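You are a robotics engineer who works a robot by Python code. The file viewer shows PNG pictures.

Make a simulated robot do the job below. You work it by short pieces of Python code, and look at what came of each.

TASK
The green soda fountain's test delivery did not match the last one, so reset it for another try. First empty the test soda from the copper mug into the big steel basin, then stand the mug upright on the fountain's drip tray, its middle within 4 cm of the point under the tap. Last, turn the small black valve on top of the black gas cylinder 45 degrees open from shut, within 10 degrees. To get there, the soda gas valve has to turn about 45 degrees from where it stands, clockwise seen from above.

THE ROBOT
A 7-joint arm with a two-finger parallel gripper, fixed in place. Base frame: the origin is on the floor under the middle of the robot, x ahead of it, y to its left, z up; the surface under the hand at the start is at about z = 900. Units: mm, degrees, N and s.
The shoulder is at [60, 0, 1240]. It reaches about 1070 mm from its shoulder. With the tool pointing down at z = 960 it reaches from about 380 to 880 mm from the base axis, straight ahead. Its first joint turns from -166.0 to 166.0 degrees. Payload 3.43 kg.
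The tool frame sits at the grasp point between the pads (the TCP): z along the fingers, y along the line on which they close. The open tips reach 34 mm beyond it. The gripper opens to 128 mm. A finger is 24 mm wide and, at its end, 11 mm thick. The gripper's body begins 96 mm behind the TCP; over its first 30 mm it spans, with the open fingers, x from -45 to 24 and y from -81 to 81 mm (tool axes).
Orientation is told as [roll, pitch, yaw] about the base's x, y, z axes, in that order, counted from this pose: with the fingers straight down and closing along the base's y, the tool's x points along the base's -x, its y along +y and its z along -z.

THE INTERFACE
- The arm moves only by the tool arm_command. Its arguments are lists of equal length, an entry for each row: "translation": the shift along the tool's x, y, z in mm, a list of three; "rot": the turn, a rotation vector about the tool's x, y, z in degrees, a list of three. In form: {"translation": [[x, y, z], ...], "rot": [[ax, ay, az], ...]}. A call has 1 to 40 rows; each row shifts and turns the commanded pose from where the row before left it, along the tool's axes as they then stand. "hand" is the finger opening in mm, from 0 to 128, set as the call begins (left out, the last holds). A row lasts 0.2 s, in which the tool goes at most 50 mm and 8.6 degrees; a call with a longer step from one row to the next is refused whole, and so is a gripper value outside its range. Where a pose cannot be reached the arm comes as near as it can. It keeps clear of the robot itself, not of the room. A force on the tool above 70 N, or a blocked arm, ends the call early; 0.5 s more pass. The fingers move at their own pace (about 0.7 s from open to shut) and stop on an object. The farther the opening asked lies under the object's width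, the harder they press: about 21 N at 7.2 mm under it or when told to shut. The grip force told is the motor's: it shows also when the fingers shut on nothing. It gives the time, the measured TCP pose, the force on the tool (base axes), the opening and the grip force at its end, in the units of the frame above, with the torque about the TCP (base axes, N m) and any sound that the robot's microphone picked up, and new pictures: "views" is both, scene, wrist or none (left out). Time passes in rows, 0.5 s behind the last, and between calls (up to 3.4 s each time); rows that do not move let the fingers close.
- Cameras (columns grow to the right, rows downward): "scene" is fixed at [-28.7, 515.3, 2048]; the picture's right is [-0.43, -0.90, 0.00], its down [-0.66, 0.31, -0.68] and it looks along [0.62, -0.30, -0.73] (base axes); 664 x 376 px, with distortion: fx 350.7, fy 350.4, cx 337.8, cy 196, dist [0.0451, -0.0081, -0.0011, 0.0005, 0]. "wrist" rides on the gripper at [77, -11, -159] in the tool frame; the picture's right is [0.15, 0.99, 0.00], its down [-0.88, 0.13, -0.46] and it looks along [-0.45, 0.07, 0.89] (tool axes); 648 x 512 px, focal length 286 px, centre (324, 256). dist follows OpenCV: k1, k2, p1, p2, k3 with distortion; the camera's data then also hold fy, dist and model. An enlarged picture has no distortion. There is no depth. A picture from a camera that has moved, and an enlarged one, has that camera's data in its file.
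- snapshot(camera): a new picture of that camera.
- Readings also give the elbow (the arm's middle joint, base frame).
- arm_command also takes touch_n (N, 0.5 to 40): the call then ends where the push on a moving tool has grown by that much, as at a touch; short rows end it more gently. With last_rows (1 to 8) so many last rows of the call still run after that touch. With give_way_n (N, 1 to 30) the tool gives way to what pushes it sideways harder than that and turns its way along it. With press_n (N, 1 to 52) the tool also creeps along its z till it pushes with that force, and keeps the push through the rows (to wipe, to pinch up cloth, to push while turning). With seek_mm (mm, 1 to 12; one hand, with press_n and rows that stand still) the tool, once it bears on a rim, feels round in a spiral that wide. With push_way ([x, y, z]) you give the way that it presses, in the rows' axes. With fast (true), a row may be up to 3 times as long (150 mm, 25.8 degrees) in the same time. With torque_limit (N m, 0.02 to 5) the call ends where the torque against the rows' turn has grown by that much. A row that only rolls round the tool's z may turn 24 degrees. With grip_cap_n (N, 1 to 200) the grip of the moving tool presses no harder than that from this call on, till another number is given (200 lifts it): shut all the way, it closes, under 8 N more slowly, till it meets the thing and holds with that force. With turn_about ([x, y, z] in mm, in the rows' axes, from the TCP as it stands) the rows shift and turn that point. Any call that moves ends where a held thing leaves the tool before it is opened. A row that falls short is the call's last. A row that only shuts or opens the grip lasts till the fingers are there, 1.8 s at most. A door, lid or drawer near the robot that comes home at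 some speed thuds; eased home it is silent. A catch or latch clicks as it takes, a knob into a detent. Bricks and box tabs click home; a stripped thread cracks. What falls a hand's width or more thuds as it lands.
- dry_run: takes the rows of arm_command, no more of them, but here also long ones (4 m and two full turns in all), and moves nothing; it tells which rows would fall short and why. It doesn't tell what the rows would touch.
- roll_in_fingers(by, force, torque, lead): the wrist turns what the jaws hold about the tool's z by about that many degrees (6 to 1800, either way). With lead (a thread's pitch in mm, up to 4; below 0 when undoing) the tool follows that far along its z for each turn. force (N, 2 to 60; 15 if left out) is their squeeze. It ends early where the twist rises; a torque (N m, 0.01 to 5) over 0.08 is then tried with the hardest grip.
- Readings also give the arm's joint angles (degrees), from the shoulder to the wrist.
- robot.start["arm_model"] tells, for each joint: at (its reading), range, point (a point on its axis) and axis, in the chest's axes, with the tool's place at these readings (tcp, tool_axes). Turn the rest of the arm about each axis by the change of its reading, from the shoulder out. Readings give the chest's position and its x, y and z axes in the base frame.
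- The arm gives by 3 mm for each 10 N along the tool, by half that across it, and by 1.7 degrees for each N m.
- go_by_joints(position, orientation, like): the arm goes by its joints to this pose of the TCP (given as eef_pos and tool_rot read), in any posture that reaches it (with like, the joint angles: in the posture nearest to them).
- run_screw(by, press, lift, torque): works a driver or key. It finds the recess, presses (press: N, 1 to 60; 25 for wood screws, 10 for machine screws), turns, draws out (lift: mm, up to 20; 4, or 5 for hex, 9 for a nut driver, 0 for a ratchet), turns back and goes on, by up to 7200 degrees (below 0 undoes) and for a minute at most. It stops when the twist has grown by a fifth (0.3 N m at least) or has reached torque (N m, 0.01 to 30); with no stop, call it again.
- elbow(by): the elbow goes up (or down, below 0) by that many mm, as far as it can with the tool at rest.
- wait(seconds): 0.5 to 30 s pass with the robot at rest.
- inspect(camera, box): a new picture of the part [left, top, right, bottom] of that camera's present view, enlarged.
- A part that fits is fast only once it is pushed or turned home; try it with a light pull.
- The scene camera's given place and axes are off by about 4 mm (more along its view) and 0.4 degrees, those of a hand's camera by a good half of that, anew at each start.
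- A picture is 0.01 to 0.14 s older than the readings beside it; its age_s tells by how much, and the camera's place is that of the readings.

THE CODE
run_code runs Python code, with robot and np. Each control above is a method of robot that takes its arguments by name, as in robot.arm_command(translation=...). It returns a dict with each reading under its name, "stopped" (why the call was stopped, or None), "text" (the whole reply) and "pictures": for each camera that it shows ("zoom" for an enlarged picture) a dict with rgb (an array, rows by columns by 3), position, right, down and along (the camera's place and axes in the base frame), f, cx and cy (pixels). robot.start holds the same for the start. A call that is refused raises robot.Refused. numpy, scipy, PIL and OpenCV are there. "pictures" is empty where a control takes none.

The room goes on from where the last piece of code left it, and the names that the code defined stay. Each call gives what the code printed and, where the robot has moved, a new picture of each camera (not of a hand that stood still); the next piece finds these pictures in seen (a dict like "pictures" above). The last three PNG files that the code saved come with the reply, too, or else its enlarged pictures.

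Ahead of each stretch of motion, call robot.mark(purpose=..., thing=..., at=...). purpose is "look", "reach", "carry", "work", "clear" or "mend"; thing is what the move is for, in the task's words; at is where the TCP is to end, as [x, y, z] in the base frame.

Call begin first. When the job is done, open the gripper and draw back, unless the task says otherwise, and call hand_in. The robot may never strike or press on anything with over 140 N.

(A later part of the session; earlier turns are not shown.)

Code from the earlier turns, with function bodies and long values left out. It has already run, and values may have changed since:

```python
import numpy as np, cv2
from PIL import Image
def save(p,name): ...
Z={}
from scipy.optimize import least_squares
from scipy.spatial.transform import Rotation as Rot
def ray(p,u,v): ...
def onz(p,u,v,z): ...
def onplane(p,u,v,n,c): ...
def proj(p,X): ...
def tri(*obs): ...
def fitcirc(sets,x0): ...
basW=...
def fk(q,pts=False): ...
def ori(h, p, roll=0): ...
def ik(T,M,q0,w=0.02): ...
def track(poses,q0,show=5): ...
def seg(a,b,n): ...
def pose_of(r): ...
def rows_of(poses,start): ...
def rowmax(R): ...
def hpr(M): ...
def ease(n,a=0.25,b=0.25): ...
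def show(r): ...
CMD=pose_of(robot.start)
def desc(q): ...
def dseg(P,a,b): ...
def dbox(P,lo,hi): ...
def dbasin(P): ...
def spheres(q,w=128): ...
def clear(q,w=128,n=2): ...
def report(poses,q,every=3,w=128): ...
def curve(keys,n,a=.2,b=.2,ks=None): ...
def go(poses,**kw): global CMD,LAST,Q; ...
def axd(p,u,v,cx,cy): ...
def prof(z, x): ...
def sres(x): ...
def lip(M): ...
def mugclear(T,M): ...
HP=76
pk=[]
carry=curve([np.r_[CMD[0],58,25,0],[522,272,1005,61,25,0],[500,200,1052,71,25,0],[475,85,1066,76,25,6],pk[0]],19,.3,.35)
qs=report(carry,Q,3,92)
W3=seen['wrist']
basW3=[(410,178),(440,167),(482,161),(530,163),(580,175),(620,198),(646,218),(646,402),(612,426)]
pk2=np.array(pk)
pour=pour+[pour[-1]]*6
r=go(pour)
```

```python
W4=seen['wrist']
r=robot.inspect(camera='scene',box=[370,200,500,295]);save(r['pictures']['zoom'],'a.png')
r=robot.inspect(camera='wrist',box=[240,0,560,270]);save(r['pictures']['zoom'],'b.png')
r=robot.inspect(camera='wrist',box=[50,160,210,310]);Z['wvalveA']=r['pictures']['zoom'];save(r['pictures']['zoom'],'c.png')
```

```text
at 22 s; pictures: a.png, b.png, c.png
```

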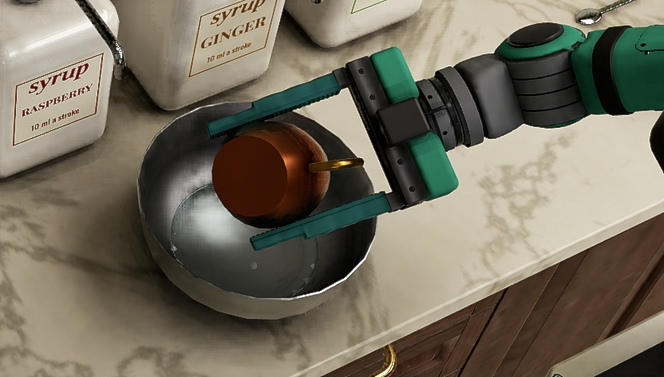

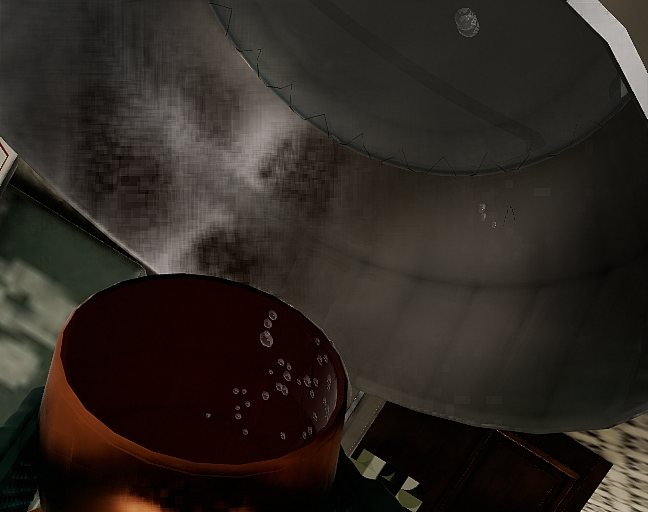

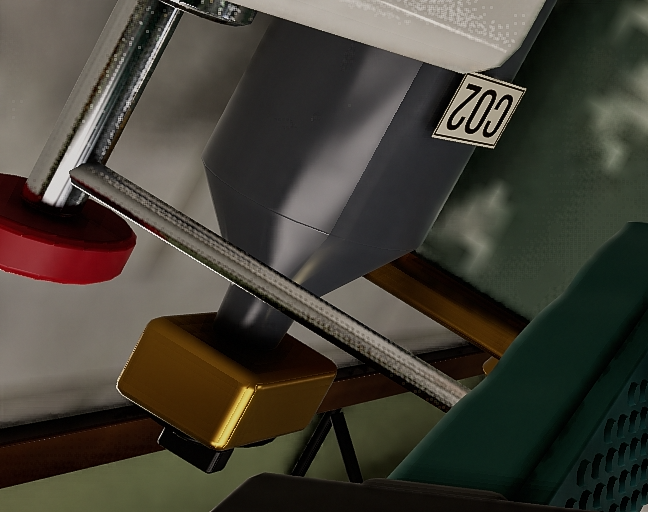

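```python
BAS=np.array([513.5,-49,987.])
PL=np.array([536,594.])
back=[pk2[5],pk2[4]+[0,0,2,0,0,0],pk2[3]+[0,2,6,0,0,0],[455,0,1066,76,25,62],[472,90,1070,75,25,20],[497,230,1050,68,25,0],[521,430,1005,57,25,0],[533,560,978,52,25,0],[PL[0]-1,PL[1]-1,966,52,25,0]]
p3=curve(back,40,.08,.2)
print(rowmax(rows_of(p3,CMD)))
qs=report(p3,Q,3,92);print([mugclear(*p)[0] for p in p3])
print(robot.dry_run(**rows_of(p3,CMD))['text'])
v=Z['wvalveA']
print('valve block',tri((Z['valve'],287,213),(v,335,372)),tri((Z['valve'],405,174),(v,222,447)))
print('knob',tri((Z['valve'],329,118),(v,220,468)))
```

```text
(np.float64(36.9), np.float64(6.6), 40)
0 [  82.  110. -121.  122.   17.   41.   28.] tcp [ 489.  -33. 1061.] e0 d468 elb [ 152. -407. 1367.] [(35, 'orange', 'body'), (37, 'basin', 'finger')]
3 [  84.  109. -118.  125.   10.   37.   18.] tcp [ 482.  -24. 1062.] e0 d453 elb [ 141. -411. 1361.] [(28, 'basin', 'finger'), (38, 'orange', 'body')]
6 [  86.  107. -115.  128.    2.   34.    7.] tcp [ 471.  -16. 1063.] e0 d437 elb [ 128. -416. 1351.] [(23, 'basin', 'finger'), (63, 'orange', 'body')]
9 [  88.  105. -112.  130.   -7.   33.   -4.] tcp [ 461.  -11. 1063.] e0 d424 elb [ 114. -422. 1336.] [(26, 'basin', 'finger'), (52, 'orange', 'cam')]
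12 [  89.  102. -109.  131.  -15.   33.  -15.] tcp [ 456.   -6. 1064.] e0 d416 elb [ 104. -427. 1317.] [(36, 'basin', 'finger'), (47, 'orange', 'cam')]
15 [  90.   98. -106.  132.  -23.   33.  -26.] tcp [ 455.    3. 1066.] e0 d410 elb [ 100. -431. 1293.] [(40, 'basin', 'body'), (58, 'orange', 'cam')]
18 [  87.   96. -105.  134.  -32.   29.  -35.] tcp [ 461.   36. 1069.] e0 d398 elb [ 122. -430. 1275.] [(32, 'basin', 'finger'), (80, 'orange', 'cam')]
21 [  80.   96. -104.  136.  -41.   21.  -42.] tcp [ 471.   87. 1070.] e0 d383 elb [ 172. -420. 1275.] [(46, 'basin', 'finger'), (77, 'orange', 'body2')]
24 [  66.  105. -112.  139.  -47.   -0.  -44.] tcp [ 486.  163. 1062.] e0 d367 elb [ 268. -371. 1335.] [(47, 'red', 'body'), (70, 'basin', 'body')]
27 [  40.  115. -124.  139.  -32.  -28.  -50.] tcp [ 502.  266. 1043.] e0 d366 elb [ 390. -235. 1402.] [(65, 'red', 'body2'), (84, 'basin', 'body')]
30 [  19.  113. -128.  134.  -15.  -44.  -54.] tcp [ 515.  372. 1018.] e0 d401 elb [ 457. -102. 1390.] [(48, 'fountain', 'finger'), (93, 'counter', 'finger')]
33 [   2.  109. -128.  123.   -2.  -52.  -55.] tcp [526. 478. 995.] e0 d466 elb [ 479.   16. 1360.] [(35, 'fountain', 'finger'), (70, 'counter', 'finger')]
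36 [  -9.  105. -128.  111.    6.  -53.  -57.] tcp [533. 562. 977.] e0 d531 elb [ 475.   98. 1332.] [(28, 'fountain', 'finger'), (52, 'counter', 'finger')]
39 [ -12.  103. -128.  106.    7.  -52.  -58.] tcp [535. 593. 966.] e0 d558 elb [ 471.  124. 1318.] [(26, 'fountain', 'finger'), (41, 'counter', 'finger')]
[59, 58, 55, 50, 47, 43, 40, 38, 36, 32, 30, 28, 27, 27, 28, 28, 27, 26, 25, 25, 26, 31, 39, 54, 74, 100, 107, 100, 92, 81, 68, 64, 59, 52, 46, 40, 34, 29, 25, 23]
every row is in reach
valve block (array([ 809.3,  349.2, 1335.2]), [15.6, 15.6]) (array([ 797.9,  285.3, 1360.3]), [3.6, 3.6])
knob (array([ 813.1,  315.7, 1392.3]), [5.1, 5.1])
at 22 s; pictures: scene, wrist
```

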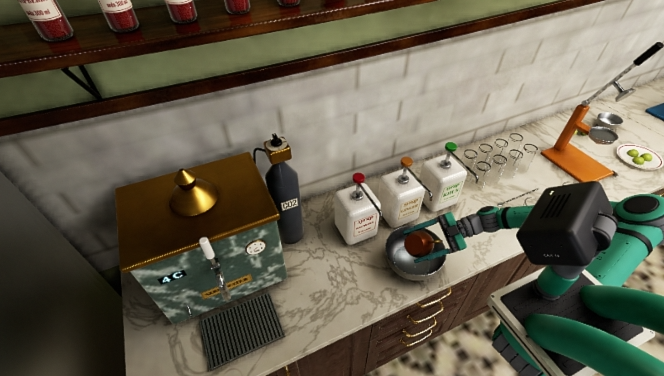

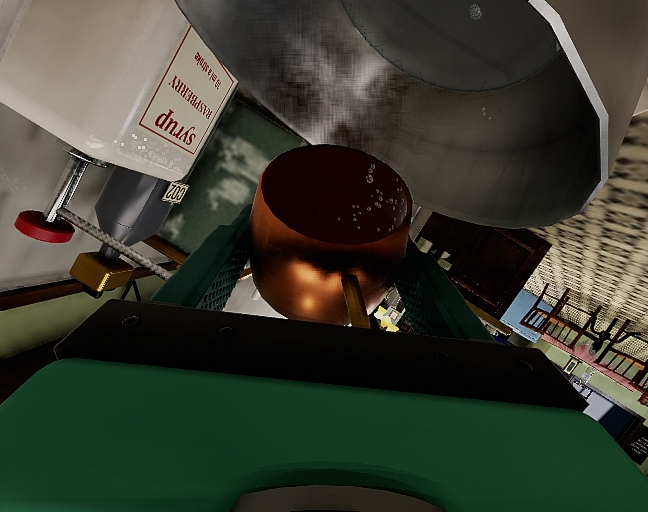

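```python
robot.mark(purpose='carry',thing='copper mug to the drip tray',at=[536,594,954])
r=go(p3)
```

```text
{'t': 30.6, 'stopped': None, 'eef_pos': [533.6, 594.3, 966.3], 'force': [-1.0, 0.0, -2.1], 'wrist_torque': [0.0, -0.02, 0.02], 'gripper_width': 91.5, 'grasp_force': 21.4, 'joint angles': [-8.2, 97.0, -120.4, 106.1, 8.3, -53.3, -68.7], 'elbow': [484.2, 95.9, 1272.2]} hpr [52.01 25.2   0.05]
   cmd [535. 593. 966.] [52. 25. -0.]
at 31 s; pictures: scene, wrist
```

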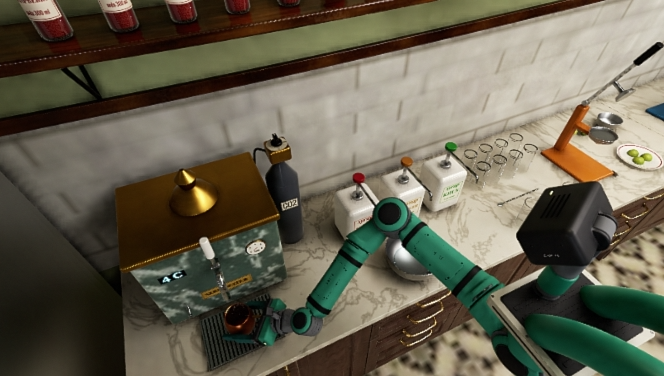

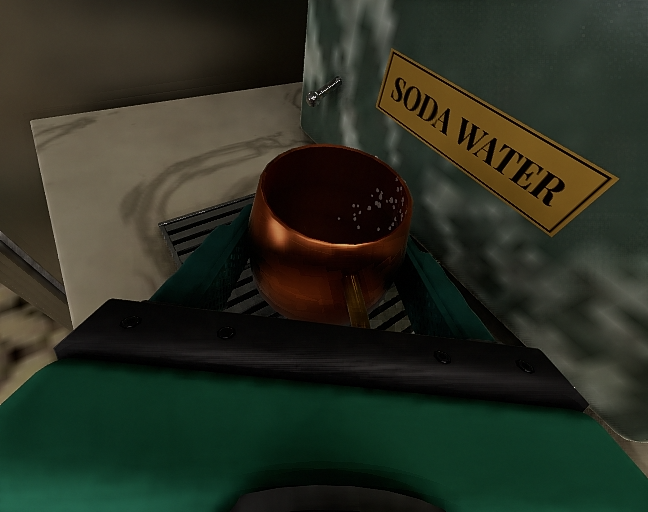

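```python
M=CMD[1]
p4=[(np.array([536+min(i,2)*0.3,593,z]),M) for i,z in enumerate([963,960,958,956.5,955.5,954.5,953.5,952.5,951.5,950.5,949.5,948.5,947.5])]
robot.mark(purpose='carry',thing='copper mug onto the drip tray',at=[536,594,953])
r=go(p4,touch_n=2.5)
```

```text
{'t': 32.8, 'stopped': "stopped in row 9: the force on the tool changed by as much as was asked; the commanded pose now lies on the row's line, as far along as the tool got", 'eef_pos': [535.4, 593.8, 953.9], 'force': [1.0, -1.2, -0.2], 'wrist_torque': [-0.02, 0.0, -0.01], 'gripper_width': 91.5, 'grasp_force': 21.2, 'joint angles': [-8.2, 95.7, -120.9, 105.3, 7.0, -53.1, -68.6], 'elbow': [485.6, 98.8, 1260.7]} hpr [52.03 25.2   0.14]
   cmd [535.4 593.8 953.9] [52.03 25.2   0.14]
t: 32.8
eef_pos: [535.4, 593.8, 953.9]
tool_rot: [-0.3, 64.8, -128.3]
force: [1.0, -1.2, -0.2]
wrist_torque: [-0.02, 0.0, -0.01]
gripper_width: 91.5
grasp_force: 21.2
joint angles: [-8.2, 95.7, -120.9, 105.3, 7.0, -53.1, -68.6]
elbow: [485.6, 98.8, 1260.7]
joints allow a turn about the tool's z of: [350.0, -130.0]
chest position: [59.5, 0.4, 1240.8]
chest axes: [[1.0, 0.0001, 0.0001], [-0.0001, 1.0, 0.0], [-0.0001, 0.0, 1.0]]
stopped in row 9: the force on the tool changed by as much as was asked; the commanded pose now lies on the row's line, as far along as the tool got
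at 33 s; pictures: scene, wrist
```

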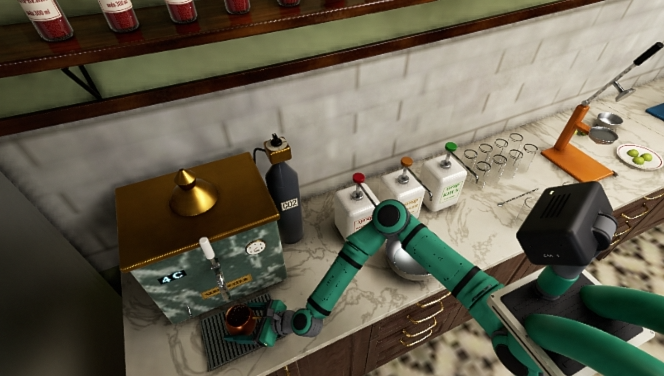

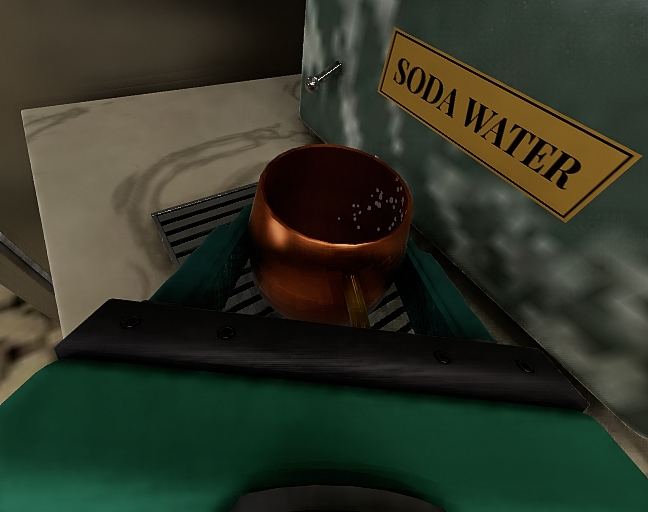

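```python
h0=hpr(CMD[1])
p5=[CMD]*3+curve([np.r_[CMD[0],h0],[505,555,972,52,25,0],[478,505,1020,52,25,0]],8,.35,.2)
p6=curve([[478,505,1020,52,25,0],[490,455,1150,48,24,0],[560,385,1340,28,22,0],[665,328,1430,7,22,0],[745,317,1428,0,22,0]],21,.15,.3)
print(rowmax(rows_of(p5+p6,CMD)))
qs=report(p5+p6,Q,3,118)
def valve_pose(h,p,c,tipfwd,zlow):
    # fingertip's lower corner lies tipfwd beyond the axis c at height zlow
    M=ori(h,p);f=np.array([np.cos(np.radians(h)),np.sin(np.radians(h)),0])
    return np.array([c[0],c[1],zlow])+tipfwd*f-M@[-12,0,34],M
turn=[valve_pose(h,20,(826,317),15,1378) for h in(0,-15,-30,-45,-50)]
report(turn,qs[-1],1,14)
print(robot.dry_run(**rows_of(p5+p6+turn,CMD))['text'])
```

```text
(np.float64(37.6), np.float64(4.2), 32)
0 [  -8.   96. -121.  105.    7.  -53.  -69.] tcp [535. 594. 954.] e0 d563 elb [ 485.   96. 1262.] [(16, 'fountain', 'finger'), (28, 'counter', 'finger')]
3 [  -8.   96. -121.  106.    7.  -54.  -68.] tcp [532. 590. 955.] e0 d558 elb [ 485.   94. 1263.] [(19, 'fountain', 'finger'), (29, 'counter', 'finger')]
6 [  -4.   98. -120.  116.    6.  -59.  -68.] tcp [502. 550. 975.] e0 d504 elb [ 489.   65. 1282.] [(49, 'fountain', 'finger'), (50, 'counter', 'finger')]
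9 [   0.  103. -118.  125.    8.  -62.  -67.] tcp [ 481.  511. 1014.] e0 d451 elb [ 488.   33. 1318.] [(70, 'fountain', 'finger'), (88, 'counter', 'finger')]
12 [   3.  107. -115.  129.   12.  -62.  -67.] tcp [ 479.  492. 1053.] e0 d427 elb [ 481.   12. 1354.] [(72, 'fountain', 'finger'), (87, 'tap', 'finger')]
15 [  12.  120. -106.  134.   24.  -59.  -67.] tcp [ 491.  453. 1155.] e0 d396 elb [ 442.  -38. 1447.] [(62, 'fountain', 'finger'), (84, 'tap', 'finger')]
18 [ 20. 124. -91. 133.  40. -62. -75.] tcp [ 518.  420. 1251.] e0 d405 elb [ 413.  -83. 1483.] [(39, 'fountain', 'finger'), (119, 'tap', 'finger')]
21 [ 23. 124. -80. 127.  52. -70. -84.] tcp [ 556.  388. 1334.] e0 d443 elb [ 403. -104. 1490.] [(64, 'fountain', 'finger'), (118, 'tap', 'finger')]
24 [ 23. 124. -75. 117.  58. -80. -90.] tcp [ 610.  352. 1398.] e0 d501 elb [ 401. -102. 1492.] [(113, 'fountain', 'finger'), (149, 'tap', 'finger')]
27 [ 19. 124. -78. 104.  58. -85. -94.] tcp [ 682.  325. 1430.] e0 d570 elb [ 409.  -79. 1490.] [(144, 'fountain', 'finger'), (152, 'cyl', 'finger')]
30 [ 16. 123. -83.  95.  56. -84. -96.] tcp [ 740.  317. 1428.] e0 d616 elb [ 421.  -58. 1479.] [(131, 'cyl', 'finger'), (142, 'fountain', 'finger')]
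31 [ 15. 122. -83.  94.  55. -83. -96.] tcp [ 745.  317. 1428.] e0 d620 elb [ 422.  -57. 1477.] [(129, 'cyl', 'finger'), (142, 'fountain', 'finger')]
0 [ 13. 118. -88.  86.  49. -77. -98.] tcp [ 813.  317. 1401.] e0 d655 elb [ 442.  -44. 1446.] [(83, 'cyl', 'finger'), (126, 'fountain', 'finger')]
1 [  3. 118. -94.  77.  48. -90. -93.] tcp [ 814.  320. 1401.] e0 d695 elb [ 445.   23. 1445.] [(83, 'cyl', 'finger'), (127, 'fountain', 'finger')]
2 [  -8.  117.  -99.   61.   47. -100.  -92.] tcp [ 815.  323. 1401.] e0 d747 elb [ 440.   98. 1431.] [(83, 'cyl', 'finger'), (96, 'finial', 'body')]
3 [ -23.  113. -105.   35.   43. -105.  -96.] tcp [ 817.  326. 1401.] e0 d807 elb [ 416.  197. 1399.] [(66, 'finial', 'body2'), (83, 'cyl', 'finger')]
4 [ -35.  109. -109.   11.   40. -100. -102.] tcp [ 816.  325. 1400.] e2 d824 elb [ 379.  268. 1371.] [(59, 'finial', 'body2'), (83, 'cyl', 'finger')]
every row is in reach
at 33 s; pictures: scene, wrist
```

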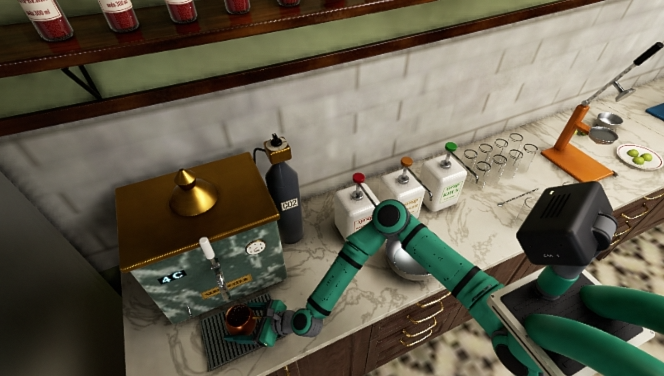

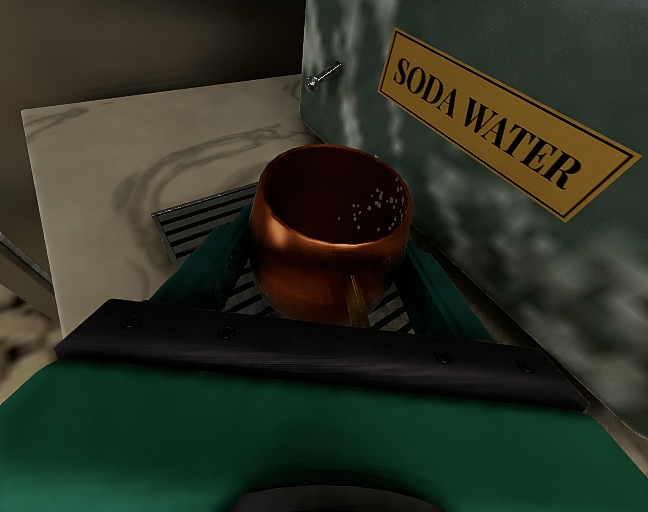

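```python
p5=[CMD]*2+curve([np.r_[CMD[0],h0],[505,555,972,52,25,0],[478,505,1020,52,25,0]],8,.35,.2)
robot.mark(purpose='clear',thing='copper mug',at=[478,505,1020])
r=go(p5,hand=118,views='wrist')
W5=r['pictures']['wrist'];save(W5,'a.png')
if not r['stopped']:
    p6=curve([[478,505,1020,52,25,0],[490,455,1150,48,23,0],[560,385,1340,28,20,0],[665,328,1420,7,17,0],[750,317,1418,0,16,0]],21,.15,.3)
    robot.mark(purpose='reach',thing='soda gas valve',at=[750,317,1418])
    r=go(p6,hand=50)
```

```text
{'t': 35.5, 'stopped': None, 'eef_pos': [478.1, 504.8, 1019.4], 'force': [-0.5, 0.0, 0.9], 'wrist_torque': [-0.01, 0.0, -0.01], 'gripper_width': 118.5, 'grasp_force': 0.0, 'joint angles': [1.1, 103.3, -117.9, 126.6, 8.5, -62.9, -67.5], 'elbow': [487.9, 26.7, 1320.1]} hpr [51.97 24.8  -0.14]
   cmd [ 478.  505. 1020.] [52. 25. -0.]
{'t': 40.1, 'stopped': None, 'eef_pos': [748.7, 316.6, 1417.0], 'force': [0.0, -0.2, -0.5], 'wrist_torque': [0.03, 0.03, 0.01], 'gripper_width': 50.4, 'grasp_force': 0.0, 'joint angles': [14.0, 110.0, -75.2, 98.1, 38.2, -91.7, -101.0], 'elbow': [464.1, -56.6, 1396.2]} hpr [ 0.29 16.   -0.09]
   cmd [ 750.  317. 1418.] [ 0. 16.  0.]
at 40 s; pictures: scene, wrist, a.png
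```

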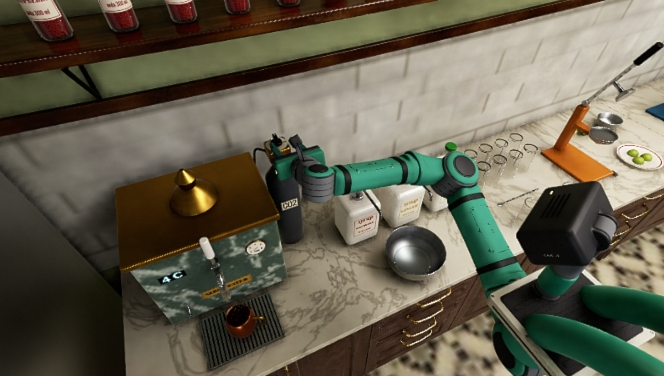

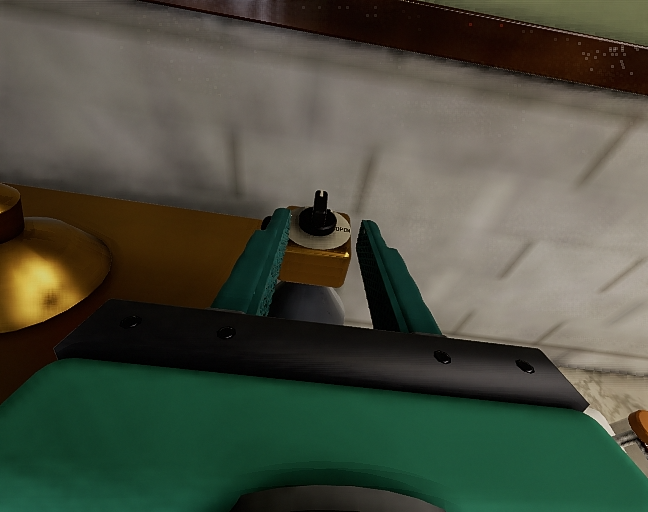

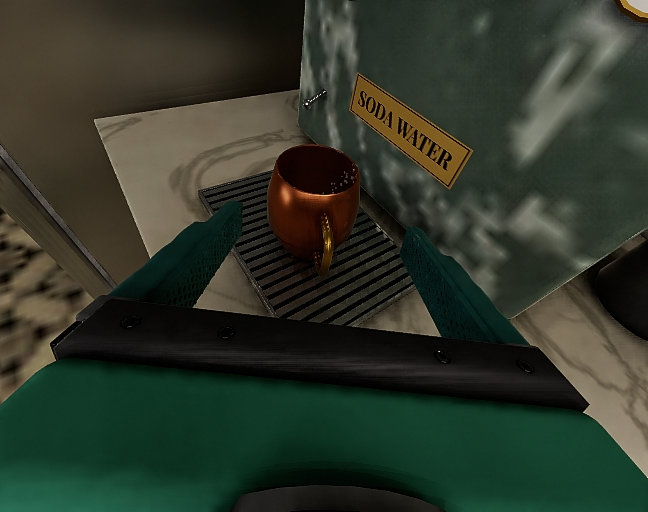

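```python
W6=seen['wrist']
r=robot.inspect(camera='wrist',box=[270,180,370,270]);Z['wv']=r['pictures']['zoom'];save(Z['wv'],'a.png')
Image.fromarray(np.clip((Z['wv']['rgb']/255.)**.5*255,0,255).astype('uint8')).crop((170,20,500,400)).resize((990,1140),Image.BICUBIC).save('b.png')
Image.fromarray(np.clip((Z['valve']['rgb']/255.)**.5*255,0,255).astype('uint8')).crop((230,70,430,290)).resize((1000,1100),Image.BICUBIC).save('c.png')
```

```text
at 40 s; pictures: a.png, b.png, c.png
```

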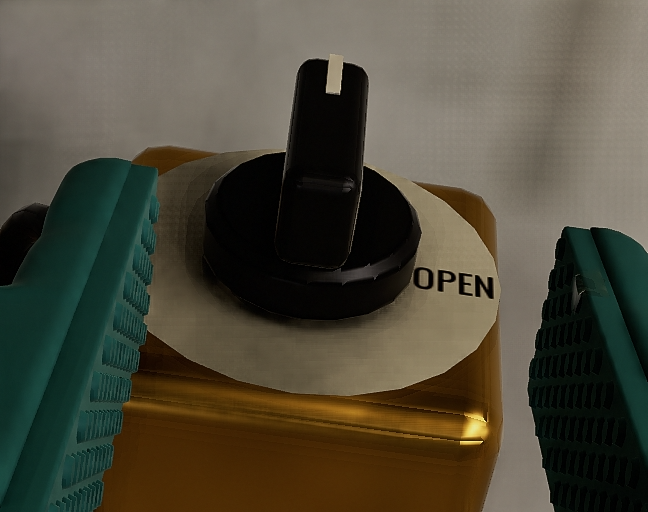

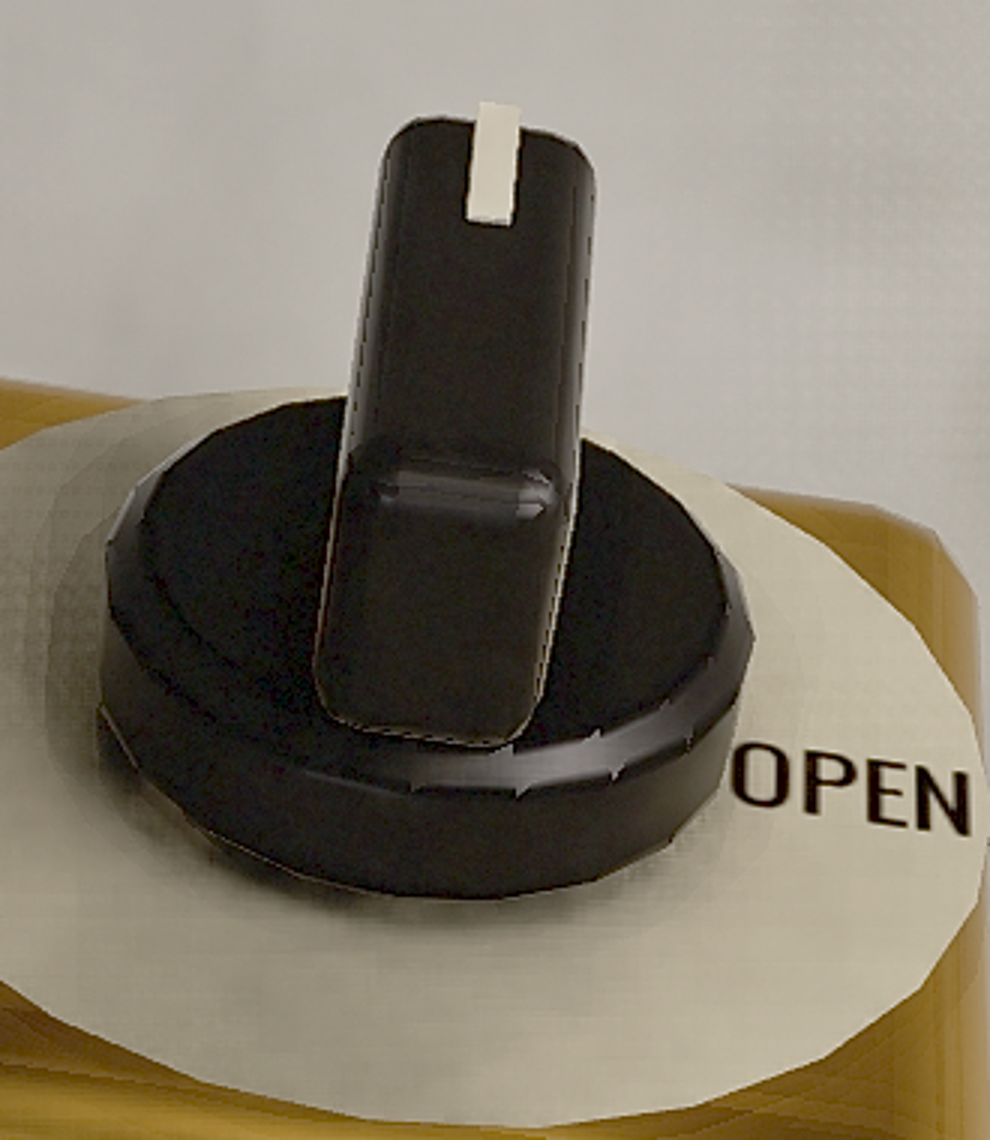

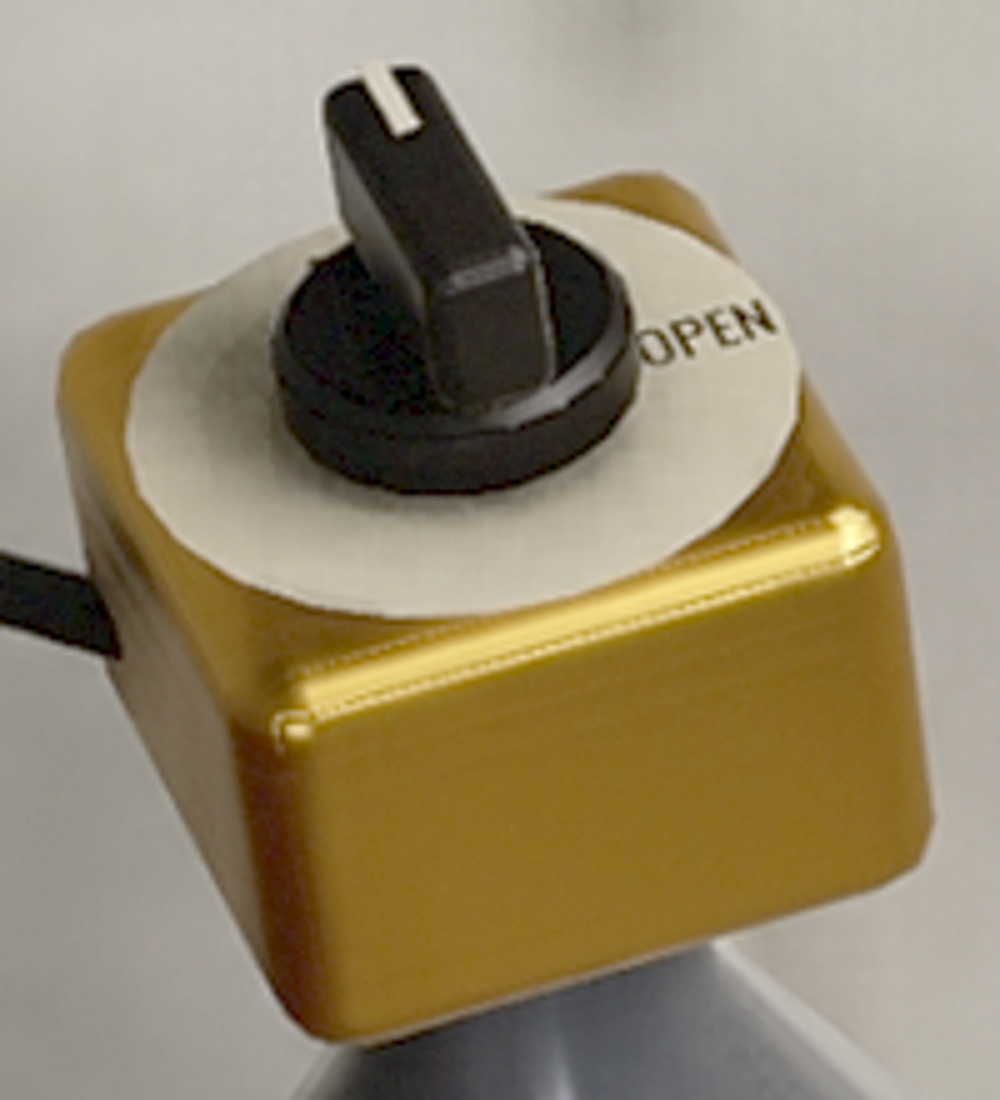

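```python
dW=[(160,175),(190,160),(220,152),(255,149),(370,166),(415,182),(452,208),(480,238),(496,270),(500,290),(496,318),(477,349),(445,373),(402,388),(350,395),(293,392),(236,381),(188,359),(150,330)]
cS=lambda u,v:(230+(u+.5)/5-.5,70+(v+.5)/5-.5); cW=lambda u,v:(170+(u+.5)/3-.5,20+(v+.5)/3-.5)
dS=[cS(*p) for p in[(126,440),(133,380),(160,335),(195,295),(250,262),(310,232),(530,195),(600,205),(670,225),(735,265),(780,315),(800,370),(795,425),(760,485),(700,540),(620,585),(530,610),(430,618),(330,605),(240,580),(170,530),(135,485)]]
def circ_at(p,pts,z):
    P=np.array([onz(p,u,v,z) for u,v in pts]);s=least_squares(lambda x:np.hypot(P[:,0]-x[0],P[:,1]-x[1])-x[2],np.r_[P[:,:2].mean(0),30]);return s.x.round(2),round(s.fun.std(),2)
for z in(1355,1360,1365,1370,1375): print(z,'W',circ_at(Z['wv'],dW,z),'S',circ_at(Z['valve'],dS,z))
print('joint',fitcirc([(Z['wv'],dW),(Z['valve'],dS)],[826,317,1368,32])[0])
print('mark near',tri((Z['wv'],*cW(490,222)),(Z['valve'],*cS(408,132))),'far',tri((Z['wv'],*cW(500,103)),(Z['valve'],*cS(373,62))))
v=Z['wvalveA']
print('block top near-right corner',tri((Z['wv'],488,432),(v,220,447)))
print('knob top near-right corner',tri((Z['wv'],*cW(560,495)),(v,213,472)))
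Image.fromarray(np.clip((v['rgb']/255.)**.5*255,0,255).astype('uint8')).crop((100,290,360,490)).resize((1040,800),Image.BICUBIC).save('a.png')
```

```text
1355 W (array([853.14, 320.08,  35.86]), np.float64(0.27)) S (array([844.19, 311.15,  33.66]), np.float64(0.26))
1360 W (array([846.54, 320.27,  34.86]), np.float64(0.26)) S (array([837.9 , 312.63,  33.41]), np.float64(0.26))
1365 W (array([839.93, 320.47,  33.86]), np.float64(0.25)) S (array([831.6 , 314.1 ,  33.17]), np.float64(0.26))
1370 W (array([833.32, 320.67,  32.86]), np.float64(0.24)) S (array([825.3 , 315.57,  32.93]), np.float64(0.26))
1375 W (array([826.71, 320.87,  31.85]), np.float64(0.24)) S (array([819.  , 317.04,  32.68]), np.float64(0.25))
joint [ 806.8  321.3 1387.3   30.9]
mark near (array([ 803.2,  321.7, 1420.3]), [0.5, 0.5]) far (array([ 814.5,  321.5, 1420.1]), [0.0, 0.0])
block top near-right corner (array([ 801.9,  291.2, 1363.5]), [2.6, 2.6])
knob top near-right corner (array([ 815.5,  317.7, 1395.8]), [3.2, 3.2])
at 40 s; pictures: a.png
```

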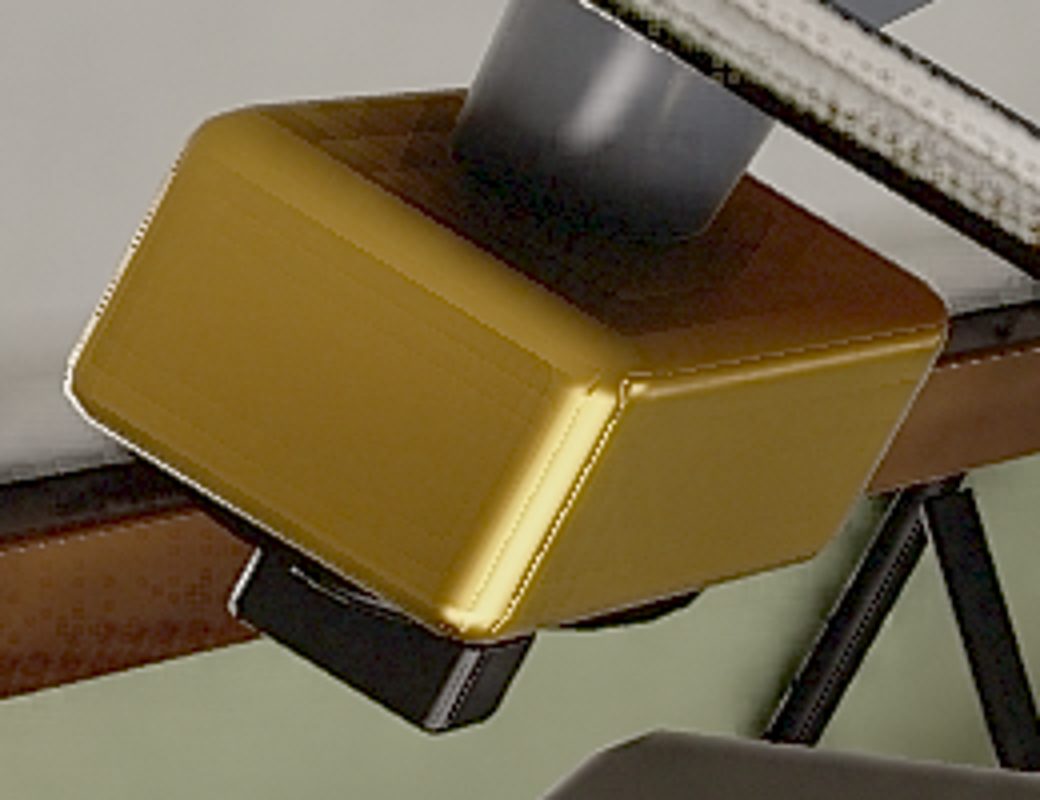

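```python
wv=Z['wv'];T,M=pose_of(LAST)
for z in(1392,1395,1398,1401):
    print(z,'near',onz(wv,*cW(460,478),z).round(1),'far',onz(wv,*cW(492,122),z).round(1),'mark',onz(wv,*cW(490,222),z).round(1),onz(wv,*cW(500,103),z).round(1),'L',onz(wv,*cW(345,440),z-1.5).round(1),onz(wv,*cW(383,160),z-1.5).round(1),'R',onz(wv,*cW(580,480),z-1.5).round(1),onz(wv,*cW(596,190),z-1.5).round(1))
top=[cW(*p) for p in[(140,540),(160,470),(205,430),(270,404),(335,396),(590,442),(660,485),(712,550),(725,620),(690,685),(610,735),(520,752),(400,752),(290,720),(200,655),(155,595)]]
for z in(1375,1377,1379,1381): print('disc top',z,circ_at(wv,top,z))
bot=[cW(*p) for p in[(103,712),(135,770),(210,838),(300,878),(400,897),(500,899),(590,880),(672,843),(720,790)]]
print('disc foot',circ_at(wv,bot,1369.5))
for s in(-1,1): print('tip proj',proj(wv,[T+M@[x,s*25.2,34] for x in(12,-12)]).round(0))
for u,vv in[(157,168),(565,228)]:
    P=onplane(wv,u,vv,M[:,2],(T+M@[0,0,34])@M[:,2]);print('tip in tool',(M.T@(P-T)).round(1))
```

```text
1392 near [ 825.6  320.3 1392. ] far [ 861.1  320.5 1392. ] mark [ 850.5  320.  1392. ] [ 863.3  320.1 1392. ] L [ 829.7  326.4 1390.5] [ 857.8  326.3 1390.5] R [ 829.2  314.  1390.5] [ 858.   314.2 1390.5]
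1395 near [ 821.2  320.4 1395. ] far [ 855.9  320.6 1395. ] mark [ 845.6  320.2 1395. ] [ 858.1  320.3 1395. ] L [ 825.3  326.4 1393.5] [ 852.7  326.3 1393.5] R [ 824.8  314.3 1393.5] [ 852.9  314.5 1393.5]
1398 near [ 816.8  320.6 1398. ] far [ 850.7  320.8 1398. ] mark [ 840.6  320.3 1398. ] [ 852.9  320.4 1398. ] L [ 820.8  326.4 1396.5] [ 847.7  326.3 1396.5] R [ 820.3  314.5 1396.5] [ 847.9  314.7 1396.5]
1401 near [ 812.3  320.7 1401. ] far [ 845.6  320.9 1401. ] mark [ 835.7  320.5 1401. ] [ 847.6  320.6 1401. ] L [ 816.4  326.4 1399.5] [ 842.7  326.4 1399.5] R [ 815.9  314.8 1399.5] [ 842.9  315.  1399.5]
disc top 1375 (array([841.64, 320.49,  16.8 ]), np.float64(0.28))
disc top 1377 (array([838.81, 320.57,  16.59]), np.float64(0.27))
disc top 1379 (array([835.98, 320.65,  16.38]), np.float64(0.27))
disc top 1381 (array([833.15, 320.74,  16.16]), np.float64(0.27))
disc foot (array([836.83, 320.57,  17.9 ]), np.float64(0.17))
tip proj [[158. 160.]
 [141. 337.]]
tip proj [[560. 217.]
 [523. 388.]]
tip in tool [ 11.  -25.3  34. ]
tip in tool [10.7 26.1 34. ]
at 40 s; pictures: none, as the robot has not moved
```

```python
VC=np.array([834.5,320.8]);VP=13
TV,MV=valve_pose(0,VP,VC,16,1383.5);print(TV)
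TVc=TV+[0.8,0.3,0.5]
p7=curve([np.r_[CMD[0],0,16,0],[790,320.6,1410,0,14,0],np.r_[TVc,0,VP,0]],8,.3,.5)
turn=[valve_pose(h,VP,VC,16,1383.5) for h in(-10,-20,-30,-40,-45,-50)]
report(p7+turn,Q,2,14)
print(robot.dry_run(**rows_of(p7+turn,CMD))['text'])
robot.mark(purpose='reach',thing='soda gas valve',at=TV.round(0).tolist())
r=go(p7,hand=30)
W7=robot.snapshot(camera='wrist')['pictures']['wrist']
Z['wv2']=robot.inspect(camera='wrist',box=[260,170,390,300])['pictures']['zoom']
def bright(p,name,g=.55): Image.fromarray(np.clip((p['rgb']/255.)**g*255,0,255).astype('uint8')).save(name)
bright(Z['wv2'],'a.png')
bright(robot.inspect(camera='scene',box=[248,120,308,180])['pictures']['zoom'],'b.png')
```

```text
[ 820.07083045  320.8        1402.84077663]
0 [  14.  110.  -76.   97.   38.  -91. -101.] tcp [ 754.  317. 1417.] e0 d604 elb [ 463.  -57. 1398.] [(108, 'cyl', 'finger'), (136, 'fountain', 'body')]
2 [  13.  109.  -77.   94.   35.  -88. -101.] tcp [ 776.  320. 1413.] e0 d618 elb [ 466.  -52. 1391.] [(99, 'cyl', 'finger'), (129, 'fountain', 'body')]
4 [  12.  108.  -79.   91.   33.  -85. -102.] tcp [ 801.  321. 1408.] e0 d633 elb [ 469.  -47. 1384.] [(92, 'cyl', 'finger'), (122, 'fountain', 'body')]
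6 [  12.  107.  -79.   89.   32.  -83. -102.] tcp [ 818.  321. 1404.] e0 d645 elb [ 471.  -44. 1379.] [(90, 'cyl', 'finger'), (117, 'fountain', 'body')]
8 [  5. 108. -83.  82.  30. -92. -99.] tcp [ 820.  323. 1403.] e0 d672 elb [ 472.    1. 1384.] [(88, 'cyl', 'finger'), (115, 'fountain', 'body')]
10 [  -9.  109.  -89.   62.   27. -104.  -97.] tcp [ 822.  328. 1403.] e0 d744 elb [ 460.  101. 1383.] [(87, 'finial', 'body'), (88, 'cyl', 'finger')]
12 [ -24.  108.  -94.   35.   24. -106.  -99.] tcp [ 824.  331. 1403.] e0 d807 elb [ 424.  203. 1369.] [(51, 'finial', 'body2'), (80, 'tap', 'wrist')]
13 [ -35.  106.  -97.   11.   21.  -99. -103.] tcp [ 823.  330. 1402.] e3 d824 elb [ 380.  273. 1356.] [(44, 'finial', 'body2'), (78, 'tap', 'wrist')]
every row is in reach
{'t': 42.1, 'stopped': None, 'eef_pos': [818.9, 320.7, 1402.8], 'force': [0.5, 1.0, -0.3], 'wrist_torque': [0.01, -0.01, 0.0], 'gripper_width': 30.3, 'grasp_force': 0.1, 'joint angles': [11.7, 107.1, -79.1, 88.7, 31.8, -83.0, -102.8], 'elbow': [472.6, -44.0, 1376.3]} hpr [ 0.19 12.9  -0.05]
   cmd [ 820.9  321.1 1403.3] [ 0. 13.  0.]
at 42 s; pictures: scene, wrist, a.png, b.png
```

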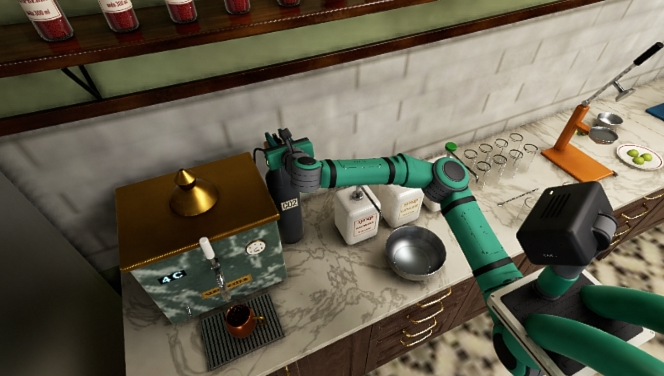

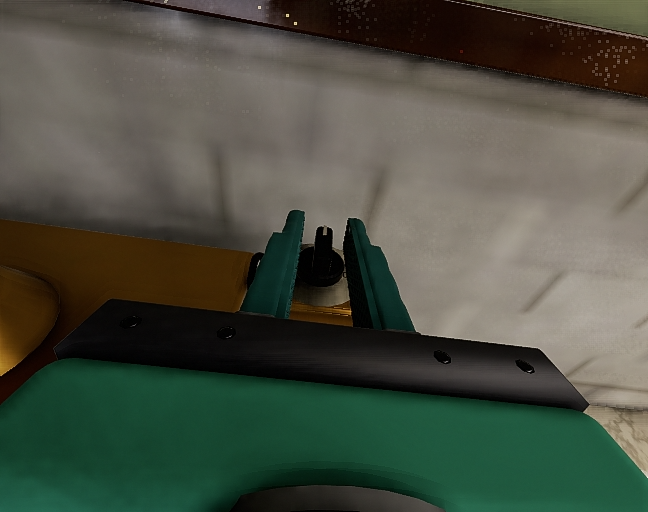

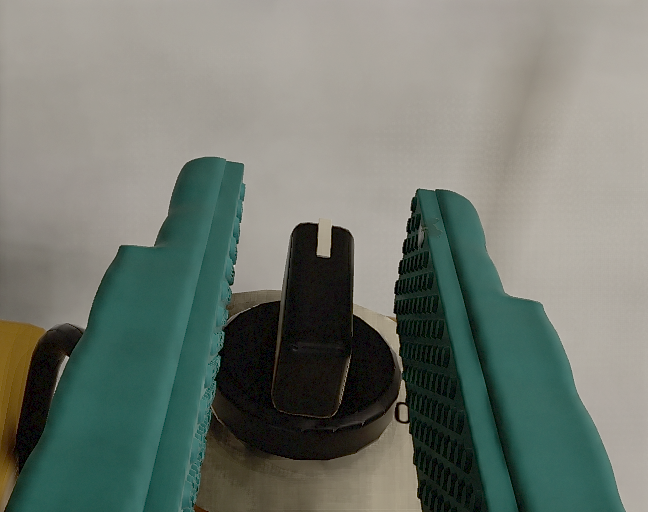

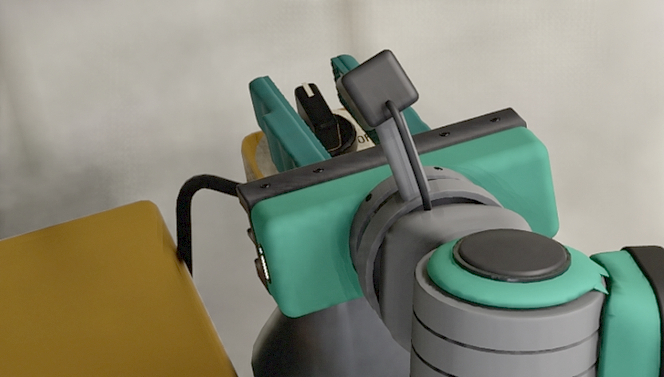

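```python
w2=Z['wv2']
print('mark near',tri((wv,*cW(490,222)),(w2,323.5,256)),'far',tri((wv,*cW(500,103)),(w2,325,219)))
print('disc foot near',tri((wv,*cW(400,897)),(w2,297,459)))
T,M=pose_of(LAST);print('finger low corner',T+M@[-12,0,34])
bot2=[(215,418),(236,440),(265,453),(300,459),(335,458),(365,447),(387,428)]
print('foot',fitcirc([(wv,bot),(w2,bot2)],[835,320,1370,18]))
```

```text
mark near (array([ 838.7,  320.6, 1399.1]), [0.2, 0.2]) far (array([ 846.5,  320.8, 1401.5]), [0.2, 0.2])
disc foot near (array([ 816.1,  320.4, 1371.8]), [0.2, 0.2])
finger low corner [ 849.3627635   320.79398862 1383.51240797]
foot (array([ 832.7,  320.9, 1372.6,   17.6]), array([-0.4, -0.3,  0.1,  0.1, -0.1, -0.1, -0.2,  0.2,  0.3,  0.2,  0.5,  0.2, -0.2, -0.2, -0.3, -0.1]))
at 42 s; pictures: none, as the robot has not moved
```

```python
robot.mark(purpose='reach',thing='soda gas valve',at=TV.round(0).tolist())
r=go([CMD],hand=0)
bright(robot.inspect(camera='wrist',box=[260,170,390,300])['pictures']['zoom'],'a.png')
Tm,Mm=pose_of(LAST)
VC=np.array([833.6,Tm[1],0])
def swing(P,deg,c):
    Rz=Rot.from_euler('z',deg,degrees=True).as_matrix();return c+Rz@(P[0]-c),Rz@P[1]
# pivot for the commanded pose = knob axis shifted by (commanded - measured)
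turn=[swing(CMD,-45.5*s,VC+np.r_[(CMD[0]-Tm)[:2]*0.5,0]) for s in ease(18,.25,.35)]
print(rowmax(rows_of(turn,CMD)),turn[-1][0])
print(robot.dry_run(**rows_of(turn,CMD))['text'])
```

```text
{'t': 42.7, 'stopped': None, 'eef_pos': [818.8, 320.4, 1402.7], 'force': [-0.2, -1.6, 0.8], 'wrist_torque': [-0.06, -0.01, -0.06], 'gripper_width': 12.0, 'grasp_force': 21.2, 'joint angles': [11.7, 107.1, -79.1, 88.7, 31.8, -83.1, -102.8], 'elbow': [472.6, -44.0, 1376.3]} hpr [-0.01 12.9  -0.05]
   cmd [ 820.9  321.1 1403.3] [ 0. 13.  0.]
(np.float64(0.8), np.float64(3.2), 18) [ 825.23732789  330.81291452 1403.34077663]
every row is in reach
at 43 s; pictures: scene, wrist, a.png
```

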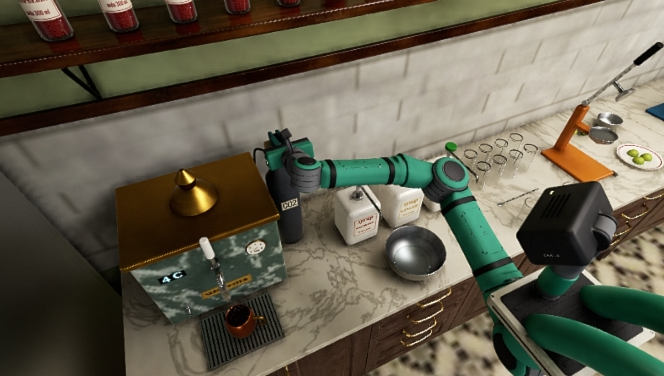

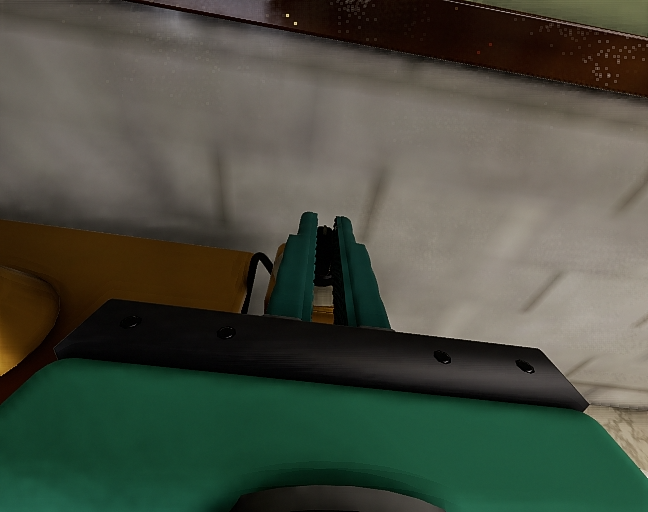

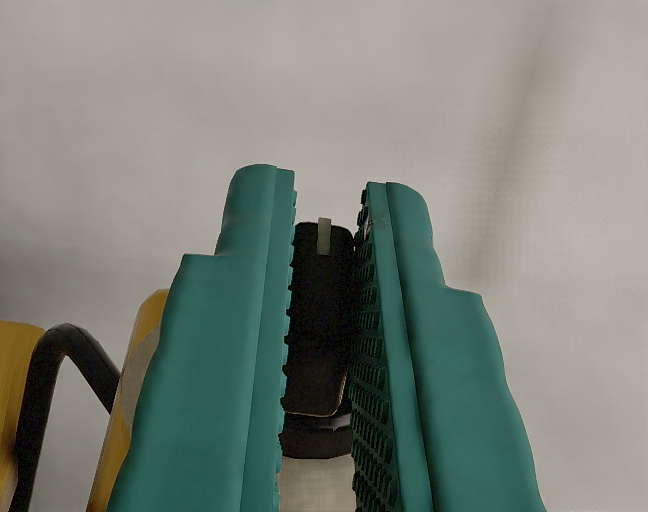

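```python
robot.mark(purpose='work',thing='turn the soda gas valve 45 degrees open',at=turn[-1][0].round(0).tolist())
r=go(turn,torque_limit=1.0)
Z['wv3']=robot.inspect(camera='wrist',box=[260,170,390,300])['pictures']['zoom'];bright(Z['wv3'],'a.png')
bright(robot.inspect(camera='scene',box=[248,120,308,180])['pictures']['zoom'],'b.png')
```

```text
{'t': 46.5, 'stopped': None, 'eef_pos': [823.1, 331.3, 1403.0], 'force': [-2.7, -1.4, -0.7], 'wrist_torque': [0.04, 0.02, -0.05], 'gripper_width': 12.1, 'grasp_force': 20.5, 'joint angles': [-23.9, 107.4, -93.3, 33.8, 22.7, -106.4, -99.5], 'elbow': [425.3, 206.0, 1367.4]} hpr [-45.81  13.1   -0.07]
   cmd [ 825.2  330.8 1403.3] [-45.5  13.    0. ]
at 46 s; pictures: scene, wrist, a.png, b.png
```

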